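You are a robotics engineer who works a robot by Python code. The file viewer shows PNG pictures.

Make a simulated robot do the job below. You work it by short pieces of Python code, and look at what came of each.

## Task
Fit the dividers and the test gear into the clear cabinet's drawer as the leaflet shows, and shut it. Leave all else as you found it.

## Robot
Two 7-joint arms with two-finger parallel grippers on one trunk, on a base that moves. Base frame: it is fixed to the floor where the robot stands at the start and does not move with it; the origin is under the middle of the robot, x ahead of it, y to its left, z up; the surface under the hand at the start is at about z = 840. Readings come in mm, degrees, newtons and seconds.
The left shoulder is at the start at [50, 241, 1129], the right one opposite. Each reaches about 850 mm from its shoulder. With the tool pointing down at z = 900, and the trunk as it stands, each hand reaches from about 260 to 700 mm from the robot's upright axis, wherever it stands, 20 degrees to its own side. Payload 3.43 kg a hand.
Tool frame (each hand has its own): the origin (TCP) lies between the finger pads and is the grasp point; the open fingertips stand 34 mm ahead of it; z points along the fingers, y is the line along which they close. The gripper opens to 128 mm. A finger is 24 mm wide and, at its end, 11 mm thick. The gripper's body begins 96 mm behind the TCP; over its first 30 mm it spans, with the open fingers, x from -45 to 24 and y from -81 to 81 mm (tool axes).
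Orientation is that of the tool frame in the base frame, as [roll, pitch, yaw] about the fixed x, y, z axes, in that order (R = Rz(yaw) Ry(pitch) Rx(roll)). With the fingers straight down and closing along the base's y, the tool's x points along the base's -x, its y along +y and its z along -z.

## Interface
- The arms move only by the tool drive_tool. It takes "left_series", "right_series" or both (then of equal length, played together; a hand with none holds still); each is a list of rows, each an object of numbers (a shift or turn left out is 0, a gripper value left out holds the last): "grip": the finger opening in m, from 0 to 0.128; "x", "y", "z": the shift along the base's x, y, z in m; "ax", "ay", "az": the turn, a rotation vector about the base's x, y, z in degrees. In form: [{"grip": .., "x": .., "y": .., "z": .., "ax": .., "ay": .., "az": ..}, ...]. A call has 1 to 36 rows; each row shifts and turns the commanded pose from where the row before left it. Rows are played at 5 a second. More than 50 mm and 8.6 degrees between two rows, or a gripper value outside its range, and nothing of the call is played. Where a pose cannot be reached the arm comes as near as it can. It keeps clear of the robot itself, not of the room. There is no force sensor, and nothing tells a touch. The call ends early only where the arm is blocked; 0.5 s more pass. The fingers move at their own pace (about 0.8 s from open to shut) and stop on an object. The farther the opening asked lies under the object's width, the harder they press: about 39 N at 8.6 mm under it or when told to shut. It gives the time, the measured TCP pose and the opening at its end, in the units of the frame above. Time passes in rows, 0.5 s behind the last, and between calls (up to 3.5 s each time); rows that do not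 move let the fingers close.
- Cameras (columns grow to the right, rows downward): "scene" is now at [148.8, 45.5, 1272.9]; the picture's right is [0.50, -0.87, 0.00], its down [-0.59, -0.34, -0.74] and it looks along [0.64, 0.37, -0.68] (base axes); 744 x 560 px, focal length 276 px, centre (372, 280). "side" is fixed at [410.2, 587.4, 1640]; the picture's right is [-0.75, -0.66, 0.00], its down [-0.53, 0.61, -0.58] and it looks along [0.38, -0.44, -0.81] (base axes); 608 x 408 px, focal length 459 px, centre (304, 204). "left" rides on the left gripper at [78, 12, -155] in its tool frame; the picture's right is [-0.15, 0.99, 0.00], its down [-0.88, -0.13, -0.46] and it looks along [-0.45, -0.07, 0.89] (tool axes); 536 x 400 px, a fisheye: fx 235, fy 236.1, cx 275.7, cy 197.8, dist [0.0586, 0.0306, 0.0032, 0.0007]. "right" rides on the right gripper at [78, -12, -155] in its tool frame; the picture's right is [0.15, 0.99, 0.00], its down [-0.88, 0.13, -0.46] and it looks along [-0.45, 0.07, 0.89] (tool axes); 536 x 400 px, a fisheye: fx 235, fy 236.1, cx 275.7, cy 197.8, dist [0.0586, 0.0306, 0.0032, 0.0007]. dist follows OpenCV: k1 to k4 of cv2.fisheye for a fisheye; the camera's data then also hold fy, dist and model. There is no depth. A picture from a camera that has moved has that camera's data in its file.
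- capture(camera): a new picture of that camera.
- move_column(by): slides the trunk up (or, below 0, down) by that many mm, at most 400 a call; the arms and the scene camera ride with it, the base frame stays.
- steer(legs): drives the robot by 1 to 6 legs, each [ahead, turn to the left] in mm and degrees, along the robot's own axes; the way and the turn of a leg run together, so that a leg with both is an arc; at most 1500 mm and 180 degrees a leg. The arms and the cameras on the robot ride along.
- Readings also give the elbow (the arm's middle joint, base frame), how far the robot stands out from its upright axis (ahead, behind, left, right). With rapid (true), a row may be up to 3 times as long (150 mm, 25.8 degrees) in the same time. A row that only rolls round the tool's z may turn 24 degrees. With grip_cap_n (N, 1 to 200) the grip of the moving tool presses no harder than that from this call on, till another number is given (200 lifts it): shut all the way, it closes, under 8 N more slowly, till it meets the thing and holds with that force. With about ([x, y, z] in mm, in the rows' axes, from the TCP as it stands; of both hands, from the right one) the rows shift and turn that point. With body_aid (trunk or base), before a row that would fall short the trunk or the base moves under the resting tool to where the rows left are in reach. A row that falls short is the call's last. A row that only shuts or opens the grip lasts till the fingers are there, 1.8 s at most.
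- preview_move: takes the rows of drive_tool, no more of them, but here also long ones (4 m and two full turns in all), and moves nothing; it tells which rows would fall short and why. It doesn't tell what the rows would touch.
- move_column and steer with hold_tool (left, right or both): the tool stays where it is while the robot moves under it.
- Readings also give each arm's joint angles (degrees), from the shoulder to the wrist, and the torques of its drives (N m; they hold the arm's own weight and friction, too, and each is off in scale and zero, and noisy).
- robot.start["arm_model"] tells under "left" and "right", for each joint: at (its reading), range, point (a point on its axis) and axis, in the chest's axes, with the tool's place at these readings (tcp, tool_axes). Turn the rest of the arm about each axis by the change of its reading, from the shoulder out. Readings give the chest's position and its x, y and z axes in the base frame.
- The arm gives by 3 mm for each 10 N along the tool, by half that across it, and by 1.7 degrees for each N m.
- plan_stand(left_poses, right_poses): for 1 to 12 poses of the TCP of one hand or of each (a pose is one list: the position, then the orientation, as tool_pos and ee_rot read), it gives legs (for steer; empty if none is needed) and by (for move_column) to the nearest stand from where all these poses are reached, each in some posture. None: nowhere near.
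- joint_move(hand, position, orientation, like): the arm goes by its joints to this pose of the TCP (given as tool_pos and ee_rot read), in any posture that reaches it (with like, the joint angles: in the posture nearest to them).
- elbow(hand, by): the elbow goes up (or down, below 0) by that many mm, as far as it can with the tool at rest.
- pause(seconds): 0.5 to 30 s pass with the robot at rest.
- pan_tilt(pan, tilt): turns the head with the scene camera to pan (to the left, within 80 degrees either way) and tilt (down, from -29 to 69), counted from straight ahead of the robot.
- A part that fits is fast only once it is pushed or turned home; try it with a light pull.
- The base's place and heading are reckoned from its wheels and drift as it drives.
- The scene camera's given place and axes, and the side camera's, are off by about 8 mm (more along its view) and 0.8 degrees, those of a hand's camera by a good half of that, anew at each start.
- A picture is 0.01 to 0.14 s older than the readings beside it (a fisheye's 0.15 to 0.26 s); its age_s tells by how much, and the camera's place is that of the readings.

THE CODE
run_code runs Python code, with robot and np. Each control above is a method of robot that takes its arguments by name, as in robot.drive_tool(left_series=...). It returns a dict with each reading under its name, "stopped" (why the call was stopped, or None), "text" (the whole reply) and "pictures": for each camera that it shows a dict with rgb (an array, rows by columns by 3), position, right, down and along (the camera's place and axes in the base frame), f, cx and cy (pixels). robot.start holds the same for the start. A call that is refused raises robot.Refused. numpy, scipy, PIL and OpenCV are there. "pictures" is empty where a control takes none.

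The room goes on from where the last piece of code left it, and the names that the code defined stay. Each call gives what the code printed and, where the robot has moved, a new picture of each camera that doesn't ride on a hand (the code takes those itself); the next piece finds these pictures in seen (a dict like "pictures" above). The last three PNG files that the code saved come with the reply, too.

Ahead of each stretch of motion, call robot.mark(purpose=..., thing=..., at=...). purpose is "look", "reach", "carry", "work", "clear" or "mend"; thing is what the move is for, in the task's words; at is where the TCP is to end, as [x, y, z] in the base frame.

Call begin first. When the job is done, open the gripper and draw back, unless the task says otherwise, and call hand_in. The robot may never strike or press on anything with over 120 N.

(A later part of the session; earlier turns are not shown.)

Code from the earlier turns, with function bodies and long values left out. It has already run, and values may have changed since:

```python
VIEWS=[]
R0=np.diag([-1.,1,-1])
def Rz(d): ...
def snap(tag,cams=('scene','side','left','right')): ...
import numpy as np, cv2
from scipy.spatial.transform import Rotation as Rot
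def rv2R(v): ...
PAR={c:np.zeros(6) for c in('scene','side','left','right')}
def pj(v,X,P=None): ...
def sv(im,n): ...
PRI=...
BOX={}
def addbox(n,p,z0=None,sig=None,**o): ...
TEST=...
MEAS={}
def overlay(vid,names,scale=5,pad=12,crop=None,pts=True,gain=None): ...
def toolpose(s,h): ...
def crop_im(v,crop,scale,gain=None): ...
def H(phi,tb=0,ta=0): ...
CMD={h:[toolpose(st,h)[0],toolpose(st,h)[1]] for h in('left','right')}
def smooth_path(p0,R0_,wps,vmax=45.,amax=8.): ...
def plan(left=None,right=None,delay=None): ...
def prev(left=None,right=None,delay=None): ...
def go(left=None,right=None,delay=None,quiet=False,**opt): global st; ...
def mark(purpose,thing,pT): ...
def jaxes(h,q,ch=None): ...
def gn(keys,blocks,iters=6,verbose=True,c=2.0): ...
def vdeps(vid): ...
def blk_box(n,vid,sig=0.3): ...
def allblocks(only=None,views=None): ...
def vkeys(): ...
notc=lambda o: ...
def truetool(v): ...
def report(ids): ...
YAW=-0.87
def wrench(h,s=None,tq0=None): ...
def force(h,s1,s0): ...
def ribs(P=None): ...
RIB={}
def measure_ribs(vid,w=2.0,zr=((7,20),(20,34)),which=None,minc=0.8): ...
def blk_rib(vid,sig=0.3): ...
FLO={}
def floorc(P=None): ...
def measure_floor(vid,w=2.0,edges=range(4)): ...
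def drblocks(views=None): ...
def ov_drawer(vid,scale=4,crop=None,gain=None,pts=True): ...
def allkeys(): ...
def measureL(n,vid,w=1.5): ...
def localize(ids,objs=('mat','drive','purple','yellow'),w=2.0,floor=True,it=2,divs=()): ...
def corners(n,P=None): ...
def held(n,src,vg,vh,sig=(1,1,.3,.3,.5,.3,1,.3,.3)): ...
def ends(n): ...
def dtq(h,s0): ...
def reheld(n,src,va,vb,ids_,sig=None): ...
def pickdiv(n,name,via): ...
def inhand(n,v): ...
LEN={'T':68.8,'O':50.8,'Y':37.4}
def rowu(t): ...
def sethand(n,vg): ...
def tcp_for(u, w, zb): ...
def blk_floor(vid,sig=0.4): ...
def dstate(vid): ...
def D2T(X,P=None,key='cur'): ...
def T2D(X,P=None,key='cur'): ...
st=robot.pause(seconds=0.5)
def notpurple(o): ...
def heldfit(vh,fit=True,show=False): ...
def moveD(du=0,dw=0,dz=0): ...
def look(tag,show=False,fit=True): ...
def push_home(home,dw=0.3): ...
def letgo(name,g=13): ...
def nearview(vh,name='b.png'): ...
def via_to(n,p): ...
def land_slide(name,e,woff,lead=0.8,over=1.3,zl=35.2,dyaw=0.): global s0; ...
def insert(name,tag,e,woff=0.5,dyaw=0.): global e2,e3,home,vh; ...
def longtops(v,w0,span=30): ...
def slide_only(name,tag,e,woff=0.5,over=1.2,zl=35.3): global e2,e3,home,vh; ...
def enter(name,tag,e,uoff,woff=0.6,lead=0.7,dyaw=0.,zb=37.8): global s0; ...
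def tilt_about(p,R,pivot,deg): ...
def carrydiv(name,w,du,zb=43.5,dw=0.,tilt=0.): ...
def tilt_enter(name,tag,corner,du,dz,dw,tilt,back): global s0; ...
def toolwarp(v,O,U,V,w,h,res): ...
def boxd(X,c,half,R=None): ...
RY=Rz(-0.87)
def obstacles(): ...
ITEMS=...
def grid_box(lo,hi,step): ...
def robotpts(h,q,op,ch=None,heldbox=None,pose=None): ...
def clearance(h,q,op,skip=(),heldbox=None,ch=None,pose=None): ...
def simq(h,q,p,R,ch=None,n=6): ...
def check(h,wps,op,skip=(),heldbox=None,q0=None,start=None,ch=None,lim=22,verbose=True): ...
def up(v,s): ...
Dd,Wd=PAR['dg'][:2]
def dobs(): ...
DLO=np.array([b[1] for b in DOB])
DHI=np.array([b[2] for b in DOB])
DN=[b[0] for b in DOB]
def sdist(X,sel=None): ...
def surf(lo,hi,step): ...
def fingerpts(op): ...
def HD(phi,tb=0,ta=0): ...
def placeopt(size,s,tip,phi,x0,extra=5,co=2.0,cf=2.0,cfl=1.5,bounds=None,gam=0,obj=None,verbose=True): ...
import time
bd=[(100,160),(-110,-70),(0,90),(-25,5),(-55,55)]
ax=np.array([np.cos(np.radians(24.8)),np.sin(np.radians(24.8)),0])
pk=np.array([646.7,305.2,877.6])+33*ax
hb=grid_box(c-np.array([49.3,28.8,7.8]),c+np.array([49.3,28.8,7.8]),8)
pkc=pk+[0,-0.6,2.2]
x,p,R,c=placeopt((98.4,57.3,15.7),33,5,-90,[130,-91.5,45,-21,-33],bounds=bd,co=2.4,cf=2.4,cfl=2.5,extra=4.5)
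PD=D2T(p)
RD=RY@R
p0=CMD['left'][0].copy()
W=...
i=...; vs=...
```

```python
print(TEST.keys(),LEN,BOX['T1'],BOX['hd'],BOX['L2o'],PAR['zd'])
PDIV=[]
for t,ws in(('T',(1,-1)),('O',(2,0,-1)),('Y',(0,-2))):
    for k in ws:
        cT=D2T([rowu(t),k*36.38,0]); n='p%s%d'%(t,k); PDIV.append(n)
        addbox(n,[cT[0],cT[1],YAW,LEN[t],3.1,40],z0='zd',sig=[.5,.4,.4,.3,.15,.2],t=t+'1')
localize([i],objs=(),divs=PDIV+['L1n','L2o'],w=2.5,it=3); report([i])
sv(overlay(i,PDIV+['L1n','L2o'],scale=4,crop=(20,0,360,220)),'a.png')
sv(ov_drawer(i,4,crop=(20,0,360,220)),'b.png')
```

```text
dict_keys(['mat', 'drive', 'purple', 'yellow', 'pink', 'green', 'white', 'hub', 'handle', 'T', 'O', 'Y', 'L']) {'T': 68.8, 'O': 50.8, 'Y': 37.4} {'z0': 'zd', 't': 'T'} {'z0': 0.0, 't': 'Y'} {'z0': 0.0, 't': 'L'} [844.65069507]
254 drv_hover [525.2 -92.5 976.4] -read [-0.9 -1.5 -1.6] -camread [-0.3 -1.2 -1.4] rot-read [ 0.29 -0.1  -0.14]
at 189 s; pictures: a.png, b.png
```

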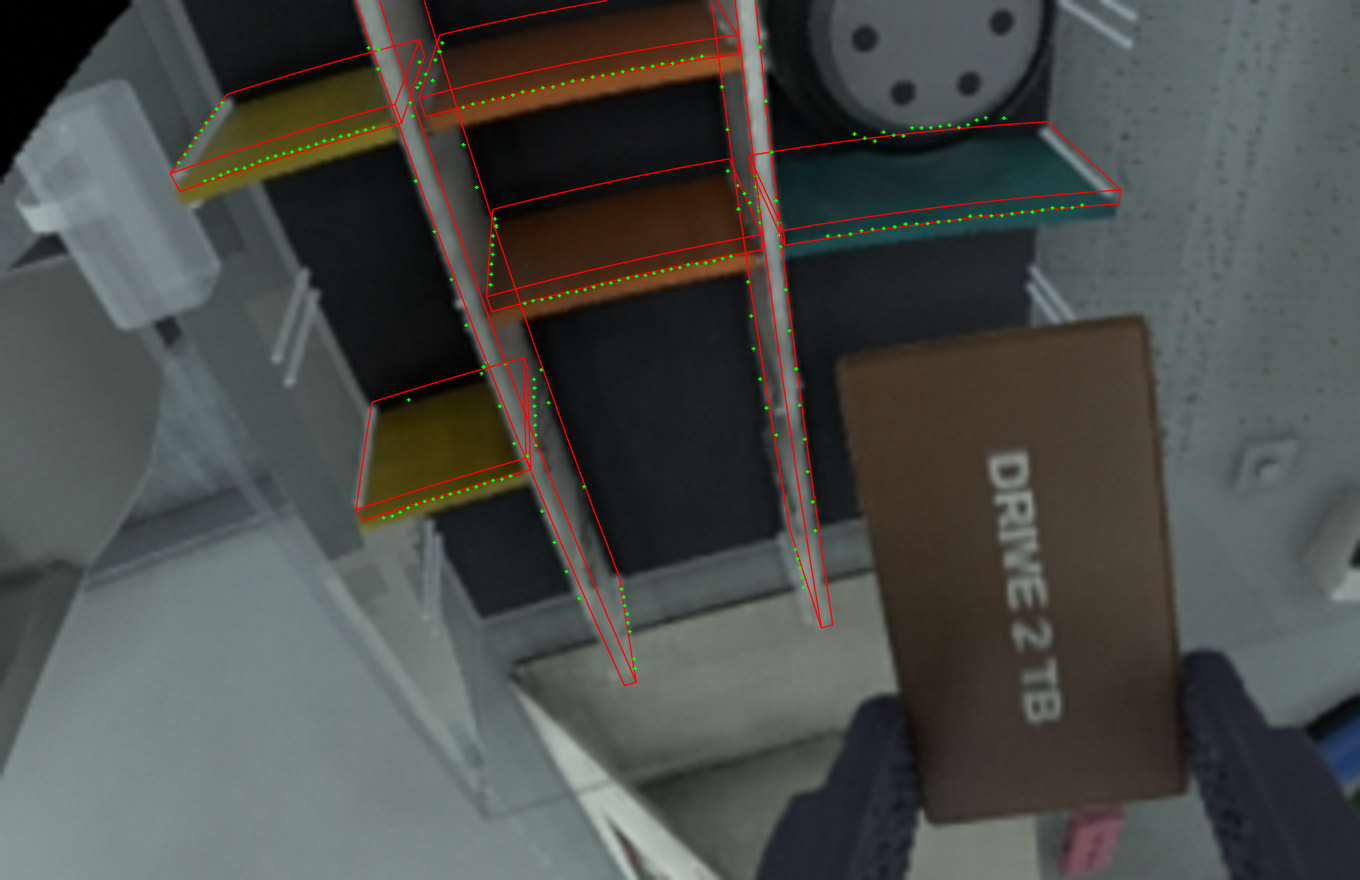

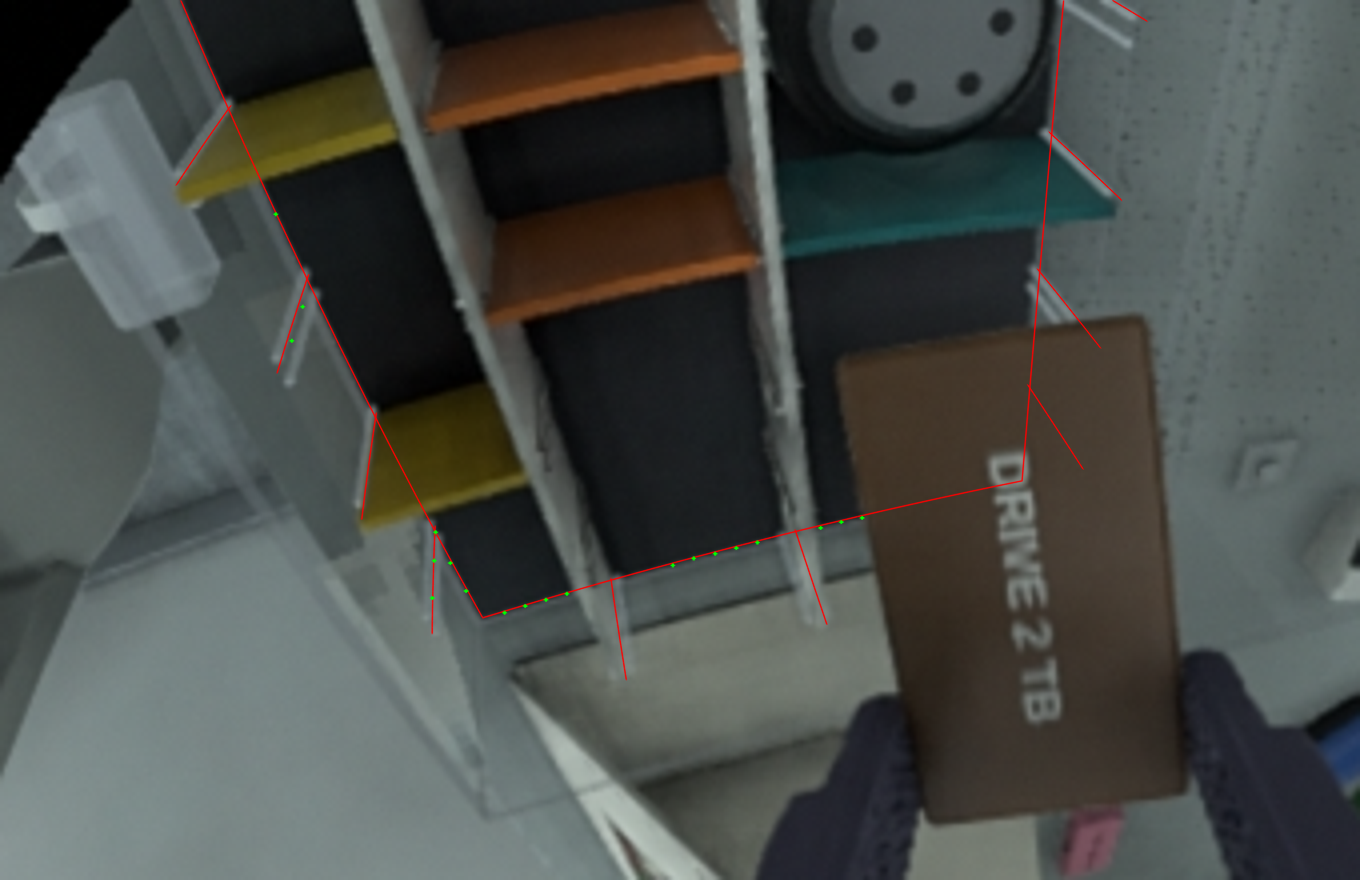

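```python
for n in PDIV: BOX[n]=dict(z0=847.28,t=n[1])
print(PAR['v%d'%i],PRI['v%d'%i])
PAR['v%d'%i]=PRI['v%d'%i][0].copy()
for k in [k for k in MEAS if k[1]==i]: MEAS.pop(k)
RIB.pop(i,None); FLO.pop(i,None)
sv(overlay(i,PDIV+['L1n','L2o'],scale=4,crop=(20,0,360,220)),'c.png')
localize([i],objs=(),divs=PDIV,w=5,it=1,floor=False); report([i])
localize([i],objs=(),divs=PDIV,w=2.5,it=3); report([i])
sv(overlay(i,PDIV+['L1n','L2o'],scale=4,crop=(20,0,360,220)),'a.png')
sv(ov_drawer(i,4,crop=(20,0,360,220)),'b.png')
```

```text
[-0.74376239  0.32424055  1.68393946  0.22460901 -0.14357104  0.26512603] (array([0., 0., 0., 0., 0., 0.]), array([0.8 , 0.8 , 0.8 , 0.12, 0.12, 0.12]))
254 drv_hover [525.9 -89.5 978.5] -read [-0.3  1.6  0.5] -camread [0.4 1.8 0.7] rot-read [ 0.29 -0.07  0.14]
254 drv_hover [526.  -89.2 978.9] -read [-0.1  1.9  0.9] -camread [0.6 2.1 1. ] rot-read [ 0.26 -0.1   0.18]
at 189 s; pictures: c.png, a.png, b.png
```

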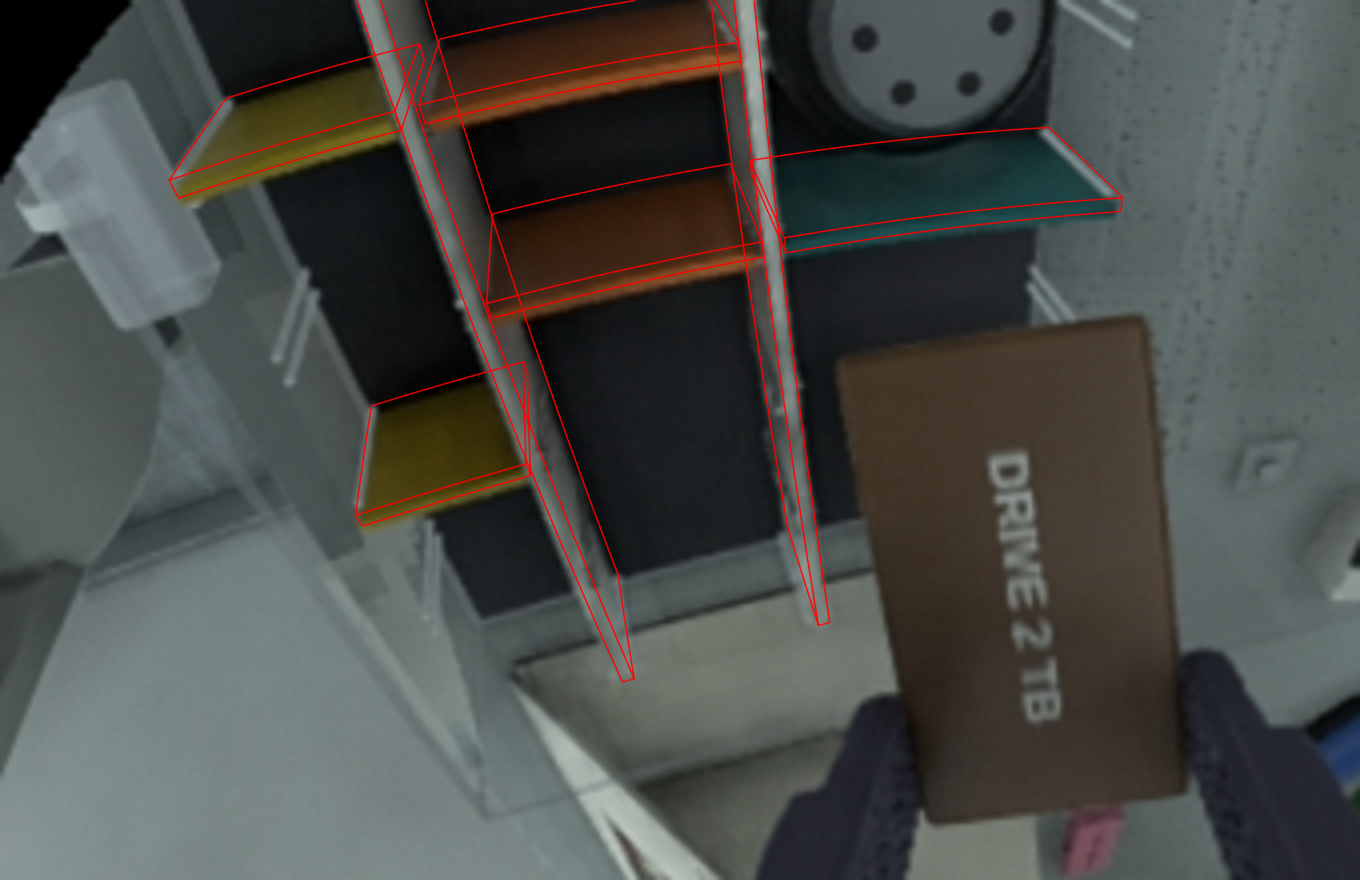

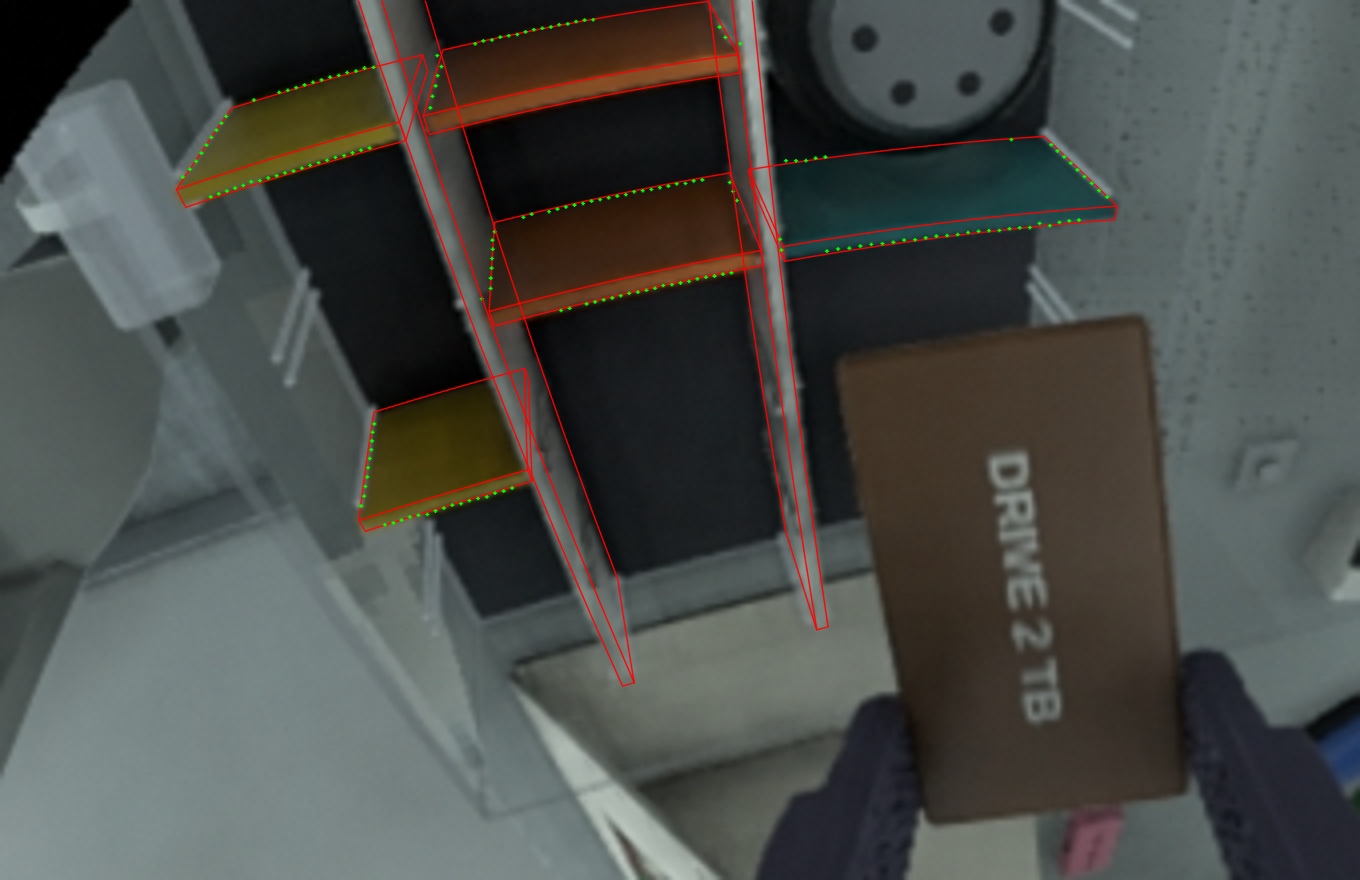

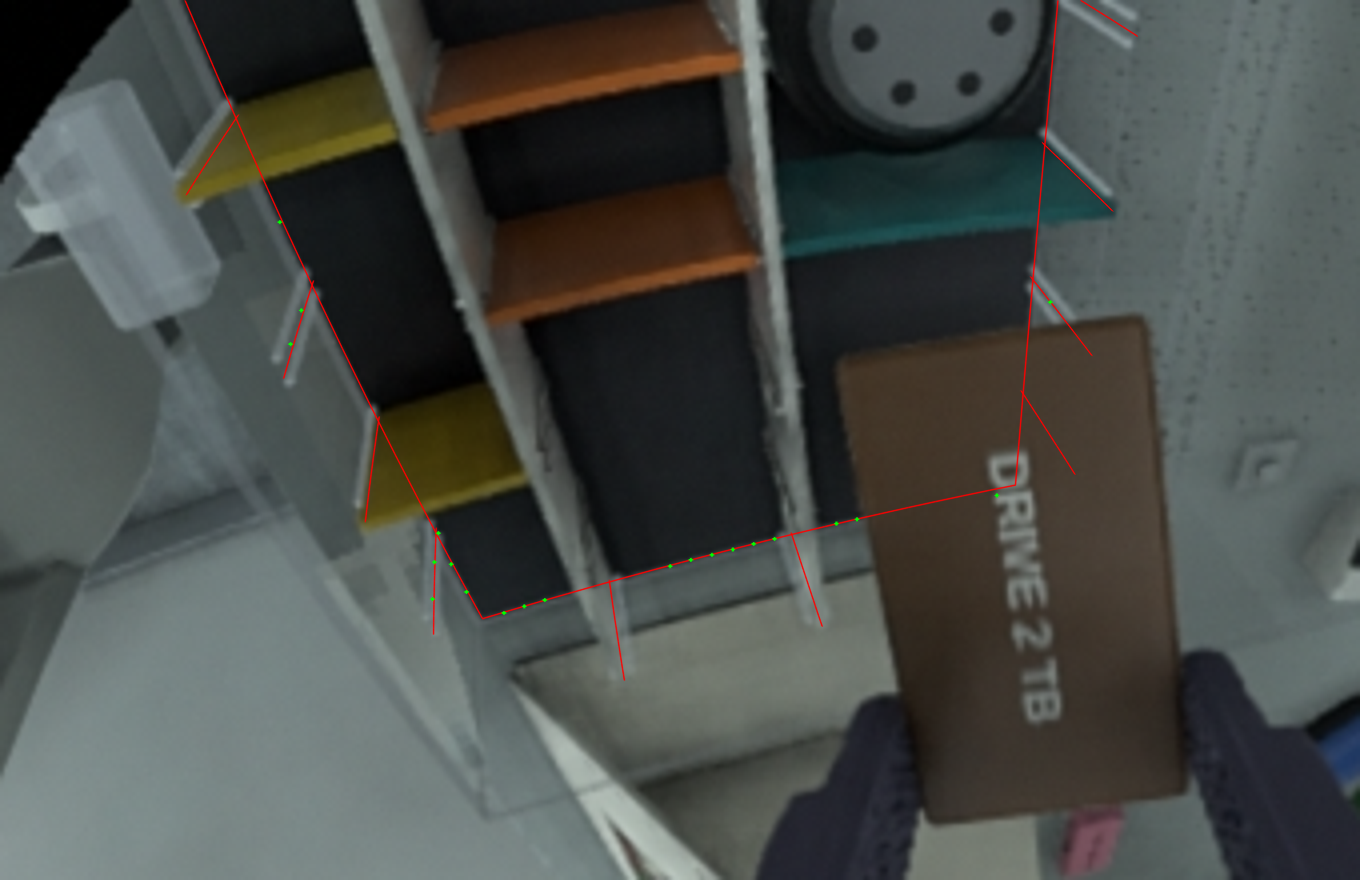

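```python
def inhand(vid,cT,yaw):
    p,R=truetool(VIEWS[vid]); return R.T@(np.array(cT)-p),R.T@Rz(yaw)
cc,Qc=inhand(250,[PAR['drive'][0],PAR['drive'][1],838.6+8],PAR['drive'][2]); print(cc,Rot.from_matrix(Qc@R0).as_rotvec(degrees=True))
x,p,R,c=placeopt((100,58.8,16),cc[0],cc[2]-34+8,-90,[130,-91.5,45,-21,-33],bounds=bd,co=2.2,cf=2.2,cfl=2.5,extra=4)
def clr(pD,RD_,size,c,op,n=6,obj=None):
    O=(surf(-np.array(size)/2,np.array(size)/2,1.5) if obj is None else obj)+c; do=sdist(pD+O@RD_.T); df=sdist(pD+fingerpts(op)@RD_.T)
    return [('o',DN[k],round(do[k],1)) for k in np.argsort(do)[:n]],[('f',DN[k],round(df[k],1)) for k in np.argsort(df)[:4]]
def aim(h,vid,pD,RD_):
    """commanded pose that brings the true tool to the drawer-frame pose, by the offset seen in view vid"""
    pt,Rt=truetool(VIEWS[vid]); return CMD[h][0]+D2T(pD)-pt,(RY@RD_)@Rt.T@CMD[h][1]
for dz in(45,35,25,15,8,0): print(dz,clr(p+[0,0,dz],R,(100,58.8,16),c,62.8 if dz==0 else 58.8))
pa,Ra=aim('left',i,p,R); print(pa,CMD['left'][0],Rot.from_matrix(Ra@CMD['left'][1].T).as_rotvec(degrees=True))
```

```text
[32.28025245  0.86208551 31.12794447] [ 0.02341891 -0.39403912  0.3139886 ]
s 32.28025245312945 x [130.6 -91.5  46.4 -21.9 -35.4] drop 38.4 low 2.5 corners z [ 2 15 20 33 60 72 78 90] viol -0.0 act ['o:floor', 'o:right', 'o:rib', 'o:T-1', 'f:cab']
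45 ([('o', 'back', np.float64(6.0)), ('o', 'cab', np.float64(11.9)), ('o', 'L2', np.float64(12.8)), ('o', 'rib', np.float64(15.2)), ('o', 'T-1', np.float64(23.5)), ('o', 'rib', np.float64(24.0))], [('f', 'right', np.float64(37.5)), ('f', 'cab', np.float64(39.0)), ('f', 'back', np.float64(48.7)), ('f', 'L2', np.float64(49.2))])
35 ([('o', 'back', np.float64(5.0)), ('o', 'L2', np.float64(8.2)), ('o', 'rib', np.float64(9.4)), ('o', 'cab', np.float64(11.9)), ('o', 'rib', np.float64(17.7)), ('o', 'T-1', np.float64(17.7))], [('f', 'right', np.float64(29.3)), ('f', 'cab', np.float64(29.5)), ('f', 'back', np.float64(38.9)), ('f', 'L2', np.float64(39.2))])
25 ([('o', 'L2', np.float64(4.4)), ('o', 'back', np.float64(5.0)), ('o', 'rib', np.float64(8.2)), ('o', 'cab', np.float64(11.9)), ('o', 'T-1', np.float64(11.9)), ('o', 'rib', np.float64(12.1))], [('f', 'cab', np.float64(20.0)), ('f', 'right', np.float64(21.2)), ('f', 'back', np.float64(29.1)), ('f', 'L2', np.float64(29.2))])
15 ([('o', 'rib', np.float64(3.9)), ('o', 'L2', np.float64(4.4)), ('o', 'back', np.float64(5.0)), ('o', 'T-1', np.float64(6.1)), ('o', 'rib', np.float64(7.6)), ('o', 'rib', np.float64(10.7))], [('f', 'cab', np.float64(10.6)), ('f', 'right', np.float64(13.0)), ('f', 'L2', np.float64(19.2)), ('f', 'back', np.float64(19.5))])
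8 ([('o', 'rib', np.float64(2.2)), ('o', 'T-1', np.float64(2.3)), ('o', 'L2', np.float64(4.4)), ('o', 'back', np.float64(5.0)), ('o', 'rib', np.float64(5.4)), ('o', 'right', np.float64(6.5))], [('f', 'cab', np.float64(4.9)), ('f', 'right', np.float64(8.5)), ('f', 'L2', np.float64(12.2)), ('f', 'back', np.float64(12.8))])
0 ([('o', 'right', np.float64(2.2)), ('o', 'T-1', np.float64(2.2)), ('o', 'rib', np.float64(2.2)), ('o', 'floor', np.float64(2.5)), ('o', 'rib', np.float64(2.8)), ('o', 'L2', np.float64(4.4))], [('f', 'cab', np.float64(2.2)), ('f', 'L2', np.float64(3.5)), ('f', 'back', np.float64(5.3)), ('f', 'right', np.float64(7.3))])
[526.00054338 -93.32820573 937.2735605 ] [526.2974106  -91.98519956 980.1991051 ] [-1.4422177  -1.63955397  0.5634746 ]
at 189 s; pictures: none, as the robot has not moved
```

```python
for k,v in enumerate(VIEWS if isinstance(VIEWS,list) else VIEWS.values()):
    if v['cam'] in('left','right') and v['st'][v['cam']+'_opening']<65 and k%6==0: print(v['tag'],v['st'][v['cam']+'_opening'],end='; ')
print()
def rclr(pD,RD_,size,c,op,r=2.5,n=5):
    O=surf(-np.array(size)/2+r,np.array(size)/2-r,1.5)+c; do=sdist(pD+O@RD_.T)-r; df=sdist(pD+fingerpts(op)@RD_.T)
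    return [(DN[k],round(float(do[k]),1)) for k in np.argsort(do)[:n]],[('f:'+DN[k],round(float(df[k]),1)) for k in np.argsort(df)[:3]]
size=np.array([100,59.4,16]); c=np.array([cc[0],0,cc[2]]); r=2.5
for roll in(0,3,6):
  for th in(42,44,46,48):
    R=H(-90,-roll,-th); O=(surf(-size/2+r,size/2-r,200)+c)@R.T
    p=np.array([130.2-(O[:,0].max()+O[:,0].min())/2,-37.9-1.3-r-O[:,1].max(),1.0+r-O[:,2].min()])
    low=(p+O)[np.argmin(O[:,2])]; itf=-(low[1]-r*np.radians(th)-(size[0]-r)+Wd/2)
    print(roll,th,np.round(p,1),'com',round((p+R@c)[2],1),'interf',round(itf,1),rclr(p,R,size,c,62.5))
```

```text
handle_above 55.9; drawer_open 35.8; L1_hover 55.9; L1_in3 55.9; L1_home 55.9; L2_grip 1.8; L2_hover 55.9; L2_in3 55.9; L2_in6 55.9; T1_hover_b 1.6; 
0 42 [130.2 -83.8  84.1] com 39.4 interf 3.3 ([('floor', 1.0), ('T-1', 1.3), ('rib', 2.4), ('rib', 2.6), ('rib', 3.7)], [('f:back', -1.3), ('f:cab', 0.8), ('f:L2', 11.1)])
0 44 [130.2 -81.3  85.3] com 40.5 interf 3.6 ([('floor', 1.0), ('T-1', 1.3), ('rib', 2.4), ('rib', 2.6), ('rib', 3.7)], [('f:back', -1.3), ('f:cab', 0.8), ('f:L2', 12.8)])
0 46 [130.2 -78.7  86.3] com 41.5 interf 4.0 ([('floor', 1.0), ('T-1', 1.3), ('rib', 2.4), ('rib', 2.6), ('rib', 3.7)], [('f:back', -1.3), ('f:cab', 0.8), ('f:L2', 14.4)])
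0 48 [130.2 -76.   87.3] com 42.5 interf 4.3 ([('floor', 1.0), ('T-1', 1.3), ('rib', 2.4), ('rib', 2.6), ('rib', 3.7)], [('f:back', -1.3), ('f:cab', 0.8), ('f:L2', 16.0)])
3 42 [128.6 -84.8  85.1] com 40.4 interf 5.2 ([('floor', 1.0), ('T-1', 1.3), ('rib', 2.1), ('rib', 3.2), ('rib', 3.4)], [('f:back', -1.3), ('f:cab', 0.7), ('f:L2', 10.7)])
3 44 [128.6 -82.3  86.3] com 41.5 interf 5.6 ([('floor', 1.0), ('T-1', 1.3), ('rib', 2.1), ('rib', 3.2), ('rib', 3.4)], [('f:back', -1.3), ('f:cab', 0.7), ('f:L2', 12.4)])
3 46 [128.6 -79.7  87.3] com 42.5 interf 6.0 ([('floor', 1.0), ('T-1', 1.3), ('rib', 2.2), ('rib', 3.2), ('rib', 3.4)], [('f:back', -1.3), ('f:cab', 0.7), ('f:L2', 14.1)])
3 48 [128.6 -77.1  88.2] com 43.4 interf 6.4 ([('floor', 1.0), ('T-1', 1.3), ('rib', 2.3), ('rib', 3.3), ('rib', 3.4)], [('f:back', -1.3), ('f:cab', 0.7), ('f:L2', 15.6)])
6 42 [126.9 -85.8  86.1] com 41.5 interf 7.0 ([('floor', 1.0), ('T-1', 1.3), ('rib', 2.0), ('rib', 3.3), ('L2', 4.2)], [('f:back', -1.3), ('f:cab', 0.7), ('f:L2', 10.3)])
6 44 [126.9 -83.4  87.2] com 42.5 interf 7.5 ([('floor', 1.0), ('T-1', 1.3), ('rib', 2.0), ('rib', 3.3), ('L2', 4.2)], [('f:back', -1.3), ('f:cab', 0.7), ('f:L2', 12.0)])
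6 46 [126.9 -80.8  88.2] com 43.4 interf 8.0 ([('floor', 1.0), ('T-1', 1.3), ('rib', 2.0), ('rib', 3.3), ('L2', 4.2)], [('f:back', -1.3), ('f:cab', 0.7), ('f:L2', 13.6)])
6 48 [126.9 -78.3  89.1] com 44.4 interf 8.5 ([('floor', 1.0), ('T-1', 1.3), ('rib', 2.0), ('rib', 3.3), ('L2', 4.2)], [('f:back', -1.3), ('f:cab', 0.7), ('f:L2', 15.2)])
at 189 s; pictures: none, as the robot has not moved
```

```python
def settle(size,r,C,Rm,mu,T=0.55,dt=2e-4,w0=None,v0=None,extra=(),step=5):
    """N trials of a rounded box let go at centres C (mm, drawer frame) with rotations Rm"""
    size=np.array(size,float); P=surf(-size/2+r,size/2-r,step)/1000; N=len(C); x=np.array(C)/1000.; R_=np.array(Rm); v=np.zeros((N,3)) if v0 is None else v0.copy(); w=np.zeros((N,3)) if w0 is None else w0.copy()
    s2=(size/1000)**2; Ib=np.array([s2[1]+s2[2],s2[0]+s2[2],s2[0]+s2[1]])/12; cc_=np.mean(C,0)
    gap=np.maximum(np.maximum(DLO-cc_,cc_-DHI),0); ext=np.abs(Rm[0])@size/2
    sel=np.where((gap[:,0]<ext[0]+12)&(gap[:,1]<max(ext[1],size.max()/2 if ext[1]>ext[0] else 0)+12))[0]; lo,hi=DLO[sel]/1000,DHI[sel]/1000; rr=r/1000; k=6e4; cd=170.
    for it in range(int(T/dt)):
        A=np.einsum('nij,pj->npi',R_,P); X=x[:,None]+A
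        F=np.zeros((N,3)); Tq=np.zeros((N,3))
        for j in range(len(sel)):
            m=((X>lo[j]-rr)&(X<hi[j]+rr)).all(2)
            if not m.any(): continue
            n_,p_=np.nonzero(m); Y=X[n_,p_]; d=Y-np.clip(Y,lo[j],hi[j]); L=np.linalg.norm(d,axis=1); ok=(L<rr)&(L>1e-9)
            if not ok.any(): continue
            n_,p_,d,L=n_[ok],p_[ok],d[ok],L[ok]; nr=d/L[:,None]; a=A[n_,p_]-nr*rr; vv=v[n_]+np.cross(w[n_],a); vn=(vv*nr).sum(1); cnt=np.bincount(n_,minlength=N)[n_]
            fn=np.maximum(k*(rr-L)-cd*vn,0)/cnt; vt=vv-vn[:,None]*nr; s=np.linalg.norm(vt,axis=1)+1e-9
            f=fn[:,None]*nr-vt/s[:,None]*np.minimum(mu[n_]*fn,900*s/cnt)[:,None]
            np.add.at(F,n_,f); np.add.at(Tq,n_,np.cross(a,f))
        v+=(F+[0,0,-9.81])*dt; wb=np.einsum('nji,nj->ni',R_,w); tb_=np.einsum('nji,nj->ni',R_,Tq); wb+=(tb_-np.cross(wb,Ib*wb))/Ib*dt; w=np.einsum('nij,nj->ni',R_,wb)
        x+=v*dt; R_=Rot.from_rotvec(w*dt).as_matrix()@R_
    return x*1000,R_
rng=np.random.default_rng(0)
def trials(size,r,cands,n=8,sp=0.8,mus=(0.4,0.7,1.0),**kw):
    C=[];Rm=[];mu=[]
    for cen,R in cands:
        for m in mus:
            for j in range(n): C.append(cen+rng.normal(0,sp,3)*[1,1,.5]); Rm.append(rv2R(np.radians(rng.normal(0,.6,3)))@R); mu.append(m)
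    x,R_=settle(size,r,np.array(C),np.array(Rm),np.array(mu),w0=rng.normal(0,.7,(len(C),3)),v0=rng.normal(0,.012,(len(C),3)),**kw)
    tilt=np.degrees(np.arccos(np.clip(-R_[:,2,2],-1,1))).reshape(len(cands),len(mus),n)
    return (tilt>3).sum(2),tilt
size=np.array([100,59.7,16])
def pose_drive(roll,th,mt=1.8):
    R=H(-90,-roll,-th); O=(surf(-size/2+r,size/2-r,200)+c)@R.T
    p=np.array([130.4-(O[:,0].max()+O[:,0].min())/2,-37.9-mt-r-O[:,1].max(),120.])
    F=fingerpts(63)@R.T; isb=[DN.index('back'),DN.index('L2'),DN.index('floor')]
    while sdist(p+F,isb).min()>1.8 and (p+O)[:,2].min()-r>1.5: p[2]-=0.25
    return p,R,(p+O)[:,2].min()-r
cands=[];lab=[]
for roll,th,mt in((0,0,3.6),(16,0,3.6),(0,30,2),(0,42,2),(8,30,2),(8,38,2),(14,20,2),(20,34,2)):
    p,R,low=pose_drive(roll,th,mt); cands.append((p+R@c,R)); lab.append((roll,th,round((p+R@c)[2]-8,1),round(low,1),rclr(p,R,size,c,63,n=2)))
t=time.time(); bad,tilt=trials(size,r,cands,n=6,T=0.45); print(time.time()-t)
for l,b in zip(lab,bad): print(l[:4],'not flat of 6 at mu .4/.7/1:',b,l[4])
```

```text
69.72401213645935
(0, 0, np.float64(58.6), np.float64(58.6)) not flat of 6 at mu .4/.7/1: [0 0 0] ([('right', 3.6), ('back', 5.5)], [('f:cab', 0.3), ('f:back', 1.8), ('f:right', 10.0)])
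(16, 0, np.float64(48.6), np.float64(41.3)) not flat of 6 at mu .4/.7/1: [0 0 0] ([('right', 3.6), ('T-1', 4.7)], [('f:cab', 1.1), ('f:back', 1.7), ('f:L2', 2.7)])
(0, 30, np.float64(47.7), np.float64(24.6)) not flat of 6 at mu .4/.7/1: [0 0 0] ([('T-1', 2.0), ('rib', 2.8)], [('f:cab', 0.3), ('f:back', 1.6), ('f:right', 23.5)])
(0, 42, np.float64(44.0), np.float64(13.6)) not flat of 6 at mu .4/.7/1: [0 0 3] ([('T-1', 2.0), ('rib', 2.4)], [('f:cab', 0.3), ('f:back', 1.8), ('f:L2', 23.8)])
(8, 30, np.float64(43.4), np.float64(17.2)) not flat of 6 at mu .4/.7/1: [0 0 2] ([('T-1', 2.0), ('rib', 3.0)], [('f:cab', 0.3), ('f:back', 1.7), ('f:L2', 14.6)])
(8, 38, np.float64(41.1), np.float64(10.1)) not flat of 6 at mu .4/.7/1: [0 0 5] ([('T-1', 2.0), ('rib', 2.0)], [('f:cab', 0.3), ('f:back', 1.6), ('f:L2', 15.4)])
(14, 20, np.float64(43.1), np.float64(21.1)) not flat of 6 at mu .4/.7/1: [0 0 2] ([('right', 2.8), ('rib', 3.7)], [('f:cab', 0.9), ('f:back', 1.8), ('f:L2', 6.5)])
(20, 34, np.float64(35.9), np.float64(2.8)) not flat of 6 at mu .4/.7/1: [0 3 6] ([('T-1', 2.0), ('rib', 2.2)], [('f:back', 1.6), ('f:L2', 1.7), ('f:cab', 1.9)])
at 189 s; pictures: none, as the robot has not moved
```

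```python
p,R,low=pose_drive(2,30,2.3); p=p+[-0.3,0,0]; print(p,low,rclr(p,R,size,c,63))
pa,Ra=aim('left',i,p,R)
W=[dict(p=pa+[0,-1.0,24],R=Ra,r=4),dict(p=pa,v=12),dict(n=1)]
# clearance along the way, in the drawer frame, for the true tool
pt,Rt=truetool(VIEWS[i]); off=pt-CMD['left'][0]; Ro=Rt@CMD['left'][1].T
for pp,RR,g in smooth_path(*CMD['left'],W): print(np.round(T2D(pp+off),1),rclr(T2D(pp+off),RY.T@Ro@RR,size,c,59.7,n=2))
s0=st
go(left=W)
vs=snap('drv_low',('left','side')); i=vs['left']['id']
localize([i],objs=(),divs=PDIV,w=4,it=1,floor=False); localize([i],objs=(),divs=PDIV,w=2,it=2); report([i])
pt,Rt=truetool(VIEWS[i]); print('true-target',np.round(T2D(pt)-p,1),np.round(Rot.from_matrix(RY.T@Rt@R.T).as_rotvec(degrees=True),2),'item centre off',np.round(T2D(pt+Rt@c)-(p+R@c),1),rclr(T2D(pt),RY.T@Rt,size,c,63))
sv(overlay(i,PDIV,scale=3,crop=(20,0,480,300)),'a.png')
```

```text
[129.0136504  -99.46280965  97.75      ] 22.831844464515797 ([('T-1', 2.3), ('rib', 2.4), ('rib', 3.0), ('rib', 3.7), ('L2', 4.2)], [('f:cab', 0.5), ('f:back', 1.7), ('f:right', 21.0)])
[ 122.5 -100.   128.3] ([('back', 6.0), ('L2', 10.4)], [('f:cab', 28.7), ('f:right', 37.4), ('f:back', 38.8)])
[ 125.8 -100.2  125. ] ([('back', 5.7), ('L2', 9.4)], [('f:cab', 21.4), ('f:back', 32.2), ('f:right', 37.9)])
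[ 128.2 -100.3  120.6] ([('back', 6.5), ('L2', 7.6)], [('f:cab', 13.2), ('f:back', 24.5), ('f:right', 37.8)])
[ 129.  -100.1  113.8] ([('L2', 4.6), ('back', 5.7)], [('f:cab', 6.5), ('f:back', 17.6), ('f:right', 32.0)])
[129.  -99.8 105.8] ([('L2', 4.2), ('T-1', 4.3)], [('f:cab', 2.2), ('f:back', 9.6), ('f:right', 25.9)])
[129.  -99.5  97.8] ([('rib', 2.3), ('T-1', 2.5)], [('f:back', 1.6), ('f:cab', 2.2), ('f:right', 21.0)])
[129.  -99.5  97.8] ([('rib', 2.3), ('T-1', 2.5)], [('f:back', 1.6), ('f:cab', 2.2), ('f:right', 21.0)])
left cmd [536.1 -91.8 946.3] err [-1.2  0.7  3.8] [-0.36 -0.66  0.19] open 58.4 q [84, 19, -96, 101, 85, -53, -9] elb [ 470.  320. 1188.] tq [7.65, -0.43, 4.47, 0.18, -0.19, -0.23, 0.2]
256 drv_low [536.1 -89.4 950.2] -read [1.2 1.7 0.1] -camread [0.2 2.2 1.6] rot-read [0.41 0.12 0.34]
true-target [ 0.3 -0.3  5.2] [-0.09 -0.47 -0.04] item centre off [ 0.6 -0.4  5.2] ([('T-1', 3.1), ('rib', 4.3), ('rib', 4.5), ('rib', 4.8), ('back', 4.8)], [('f:cab', -0.0), ('f:back', 7.1), ('f:right', 23.6)])
at 191 s; pictures: scene, side, a.png
```

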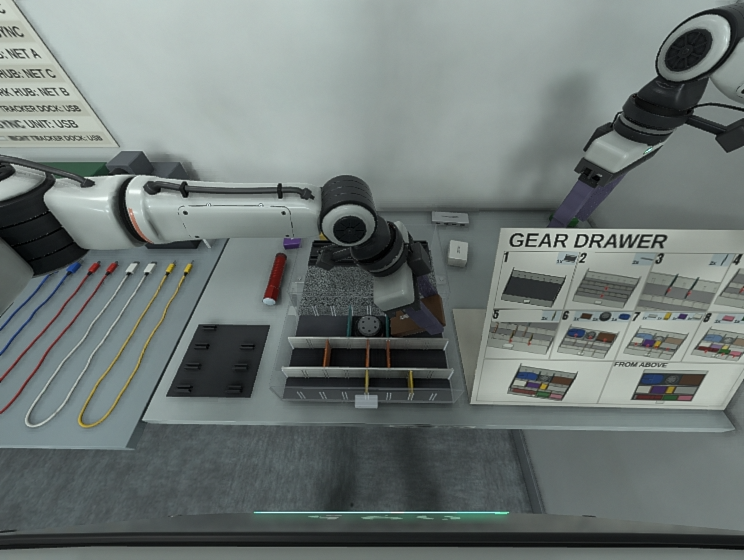

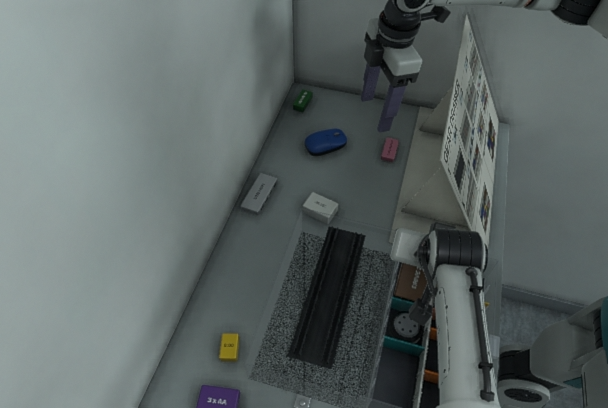

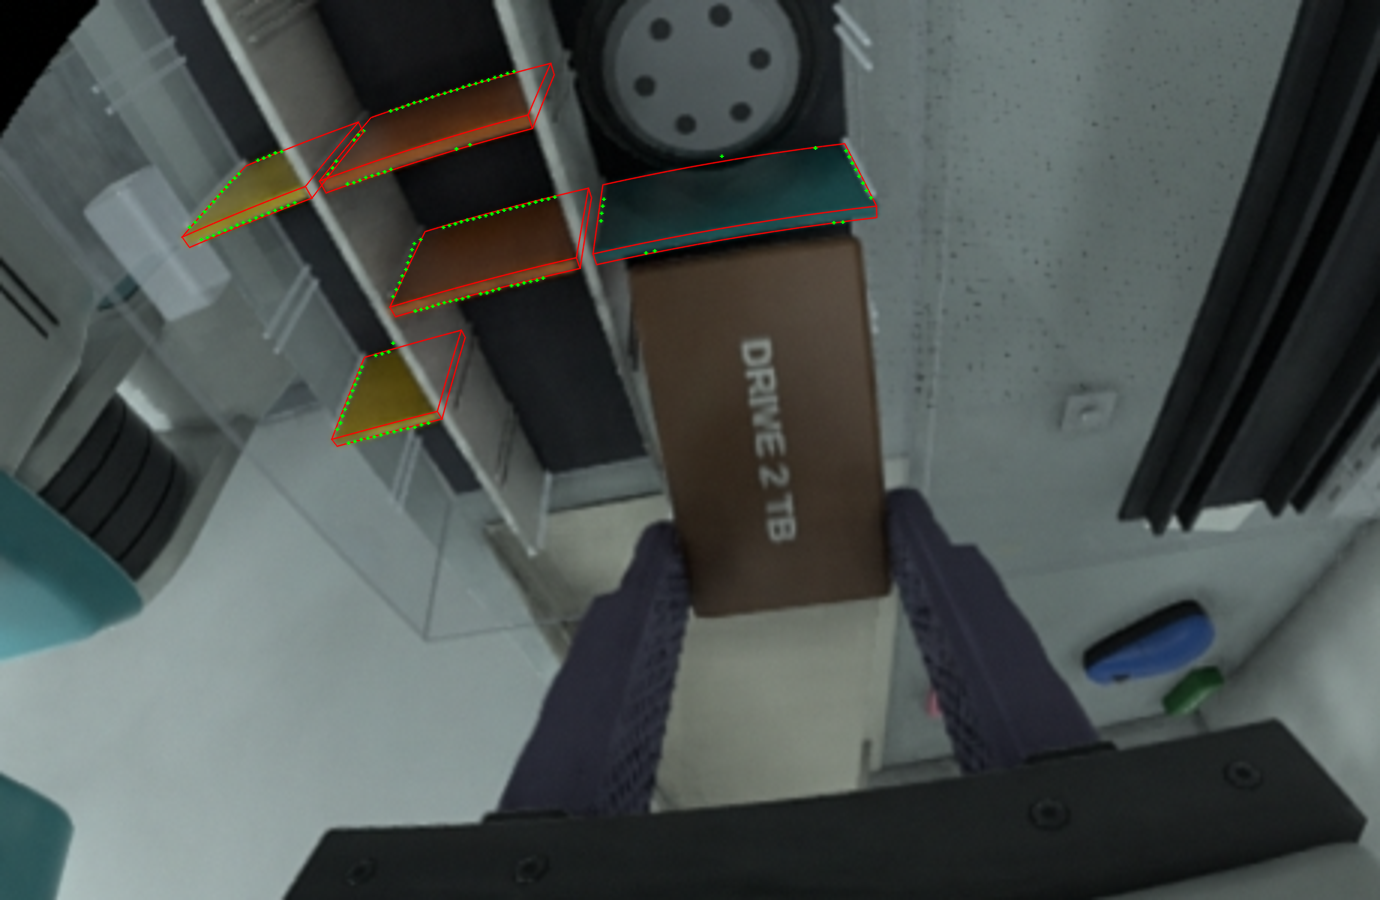

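```python
print(np.round(force('left',st,s0),1))
v=VIEWS[i]; crop=(280,60,380,220); im=crop_im(v,crop,7,(30,150)); t=np.linspace(0,1,20)[:,None]
im2=im.copy()
for u,z,col in((Dd,62,(255,0,0)),(Dd,69,(0,255,0)),(172.7,73.7,(0,0,255)),(Dd,40,(255,255,0))):
    q=pj(v,D2T(np.array([u,0,z])+t*[0,-145,0])); q=((q+.5-crop[:2])*7-.5)
    cv2.polylines(im2,[np.round(q*16).astype(np.int32)],False,col,1,cv2.LINE_AA,4)
sv(np.hstack([im,im2]),'a.png')
vs2=snap('drv_low2',('scene',)); sv(crop_im(vs2['scene'],(340,270,480,380),9),'b.png')
```

```text
[-1.3 -0.3 -5.5 -0.   0.   0.1]
at 191 s; pictures: a.png, b.png
```

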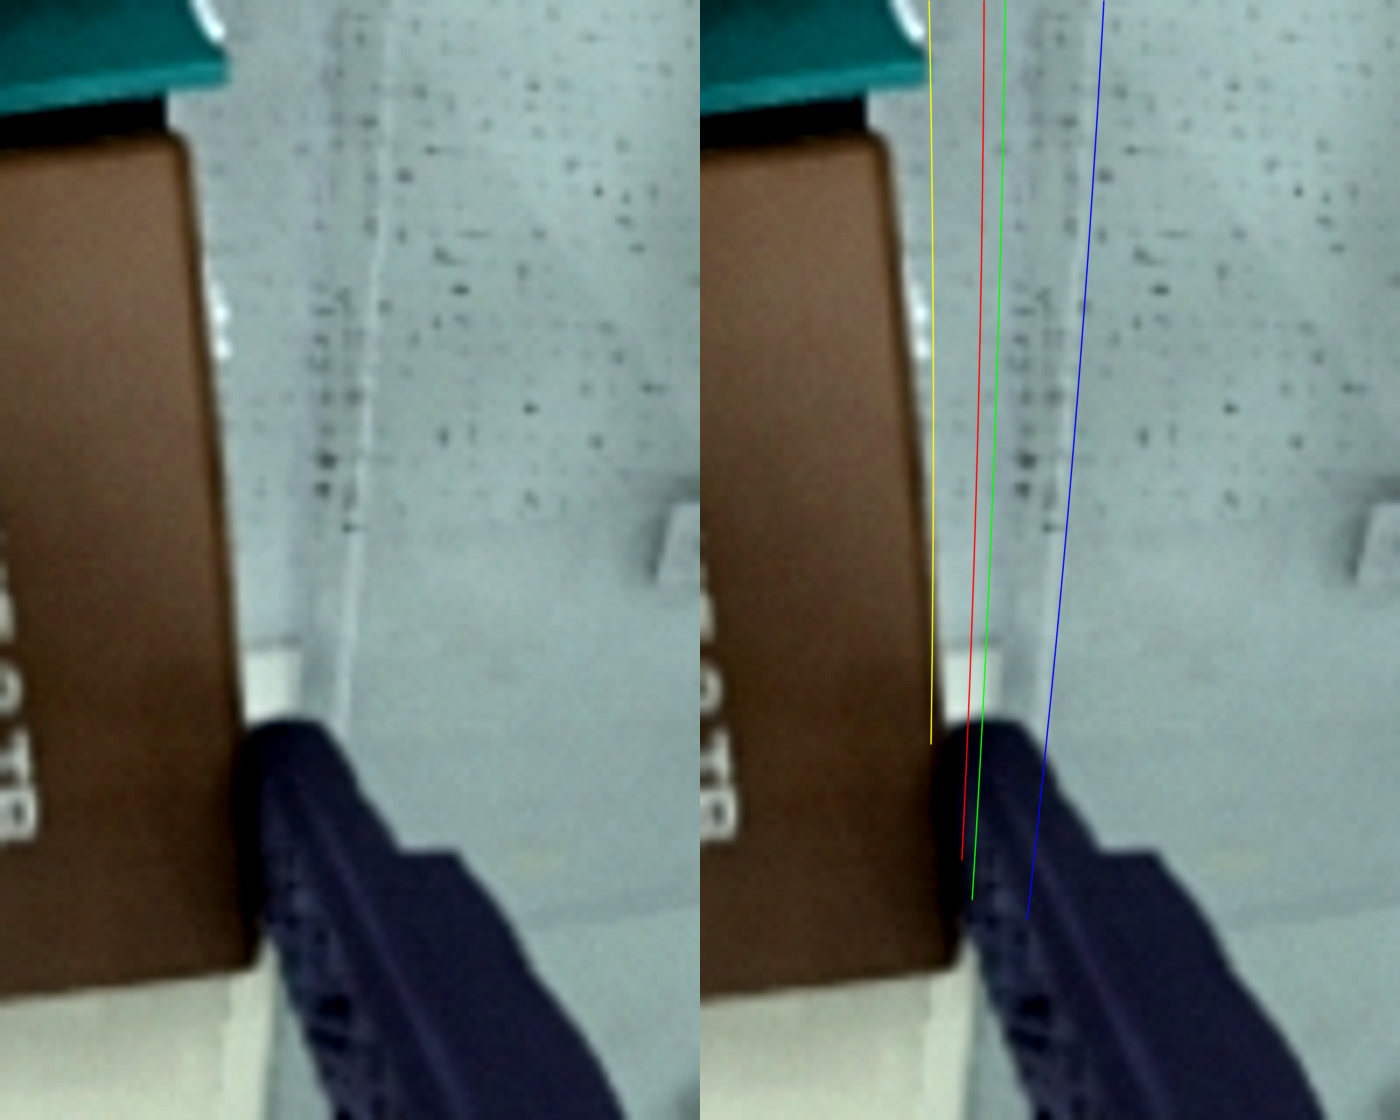

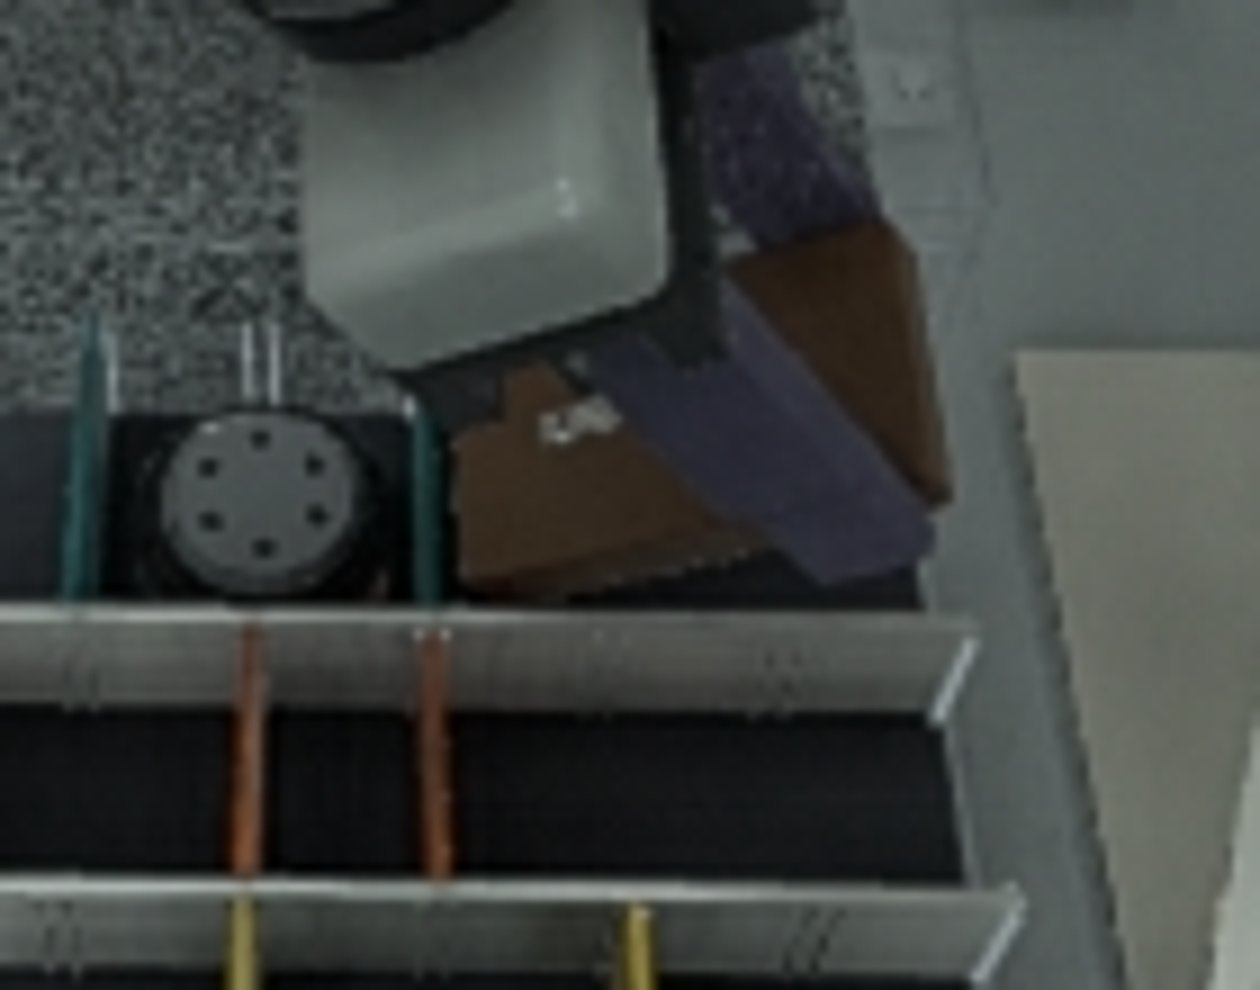

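```python
p0=CMD['left'][0].copy()
go(left=[dict(p=p0+[-0.8,0.3,4.5]),dict(n=1)])
print(np.round(force('left',st,s0),1))
mark('clear','drive',CMD['left'][0]+[0,0,60])
go(left=[dict(g=64),dict(n=1)])
vs=snap('drv_rel'); 
sv(np.array(up(vs['left'],2.5)),'a.png'); sv(crop_im(vs['scene'],(340,270,480,380),9),'b.png')
```

```text
left cmd [535.3 -91.5 950.8] err [ 0.8 -0.4 -0.8] [-0.16 -0.49  0.38] open 58.4 q [84, 19, -96, 101, 86, -53, -9] elb [ 471.  320. 1188.] tq [8.87, -1.36, 6.27, 1.23, 0.13, 0.16, 0.2]
[-2.8  0.4 -0.9 -0.   0.   0.1]
left cmd [535.3 -91.5 950.8] err [-1.1  2.3  0.7] [-0.15 -0.06  0.23] open 63.8 q [84, 19, -96, 101, 86, -53, -9] elb [ 472.  321. 1190.] tq [8.98, -0.12, 5.84, -0.35, -0.48, 0.22, 0.21]
at 192 s; pictures: scene, side, a.png, b.png
```

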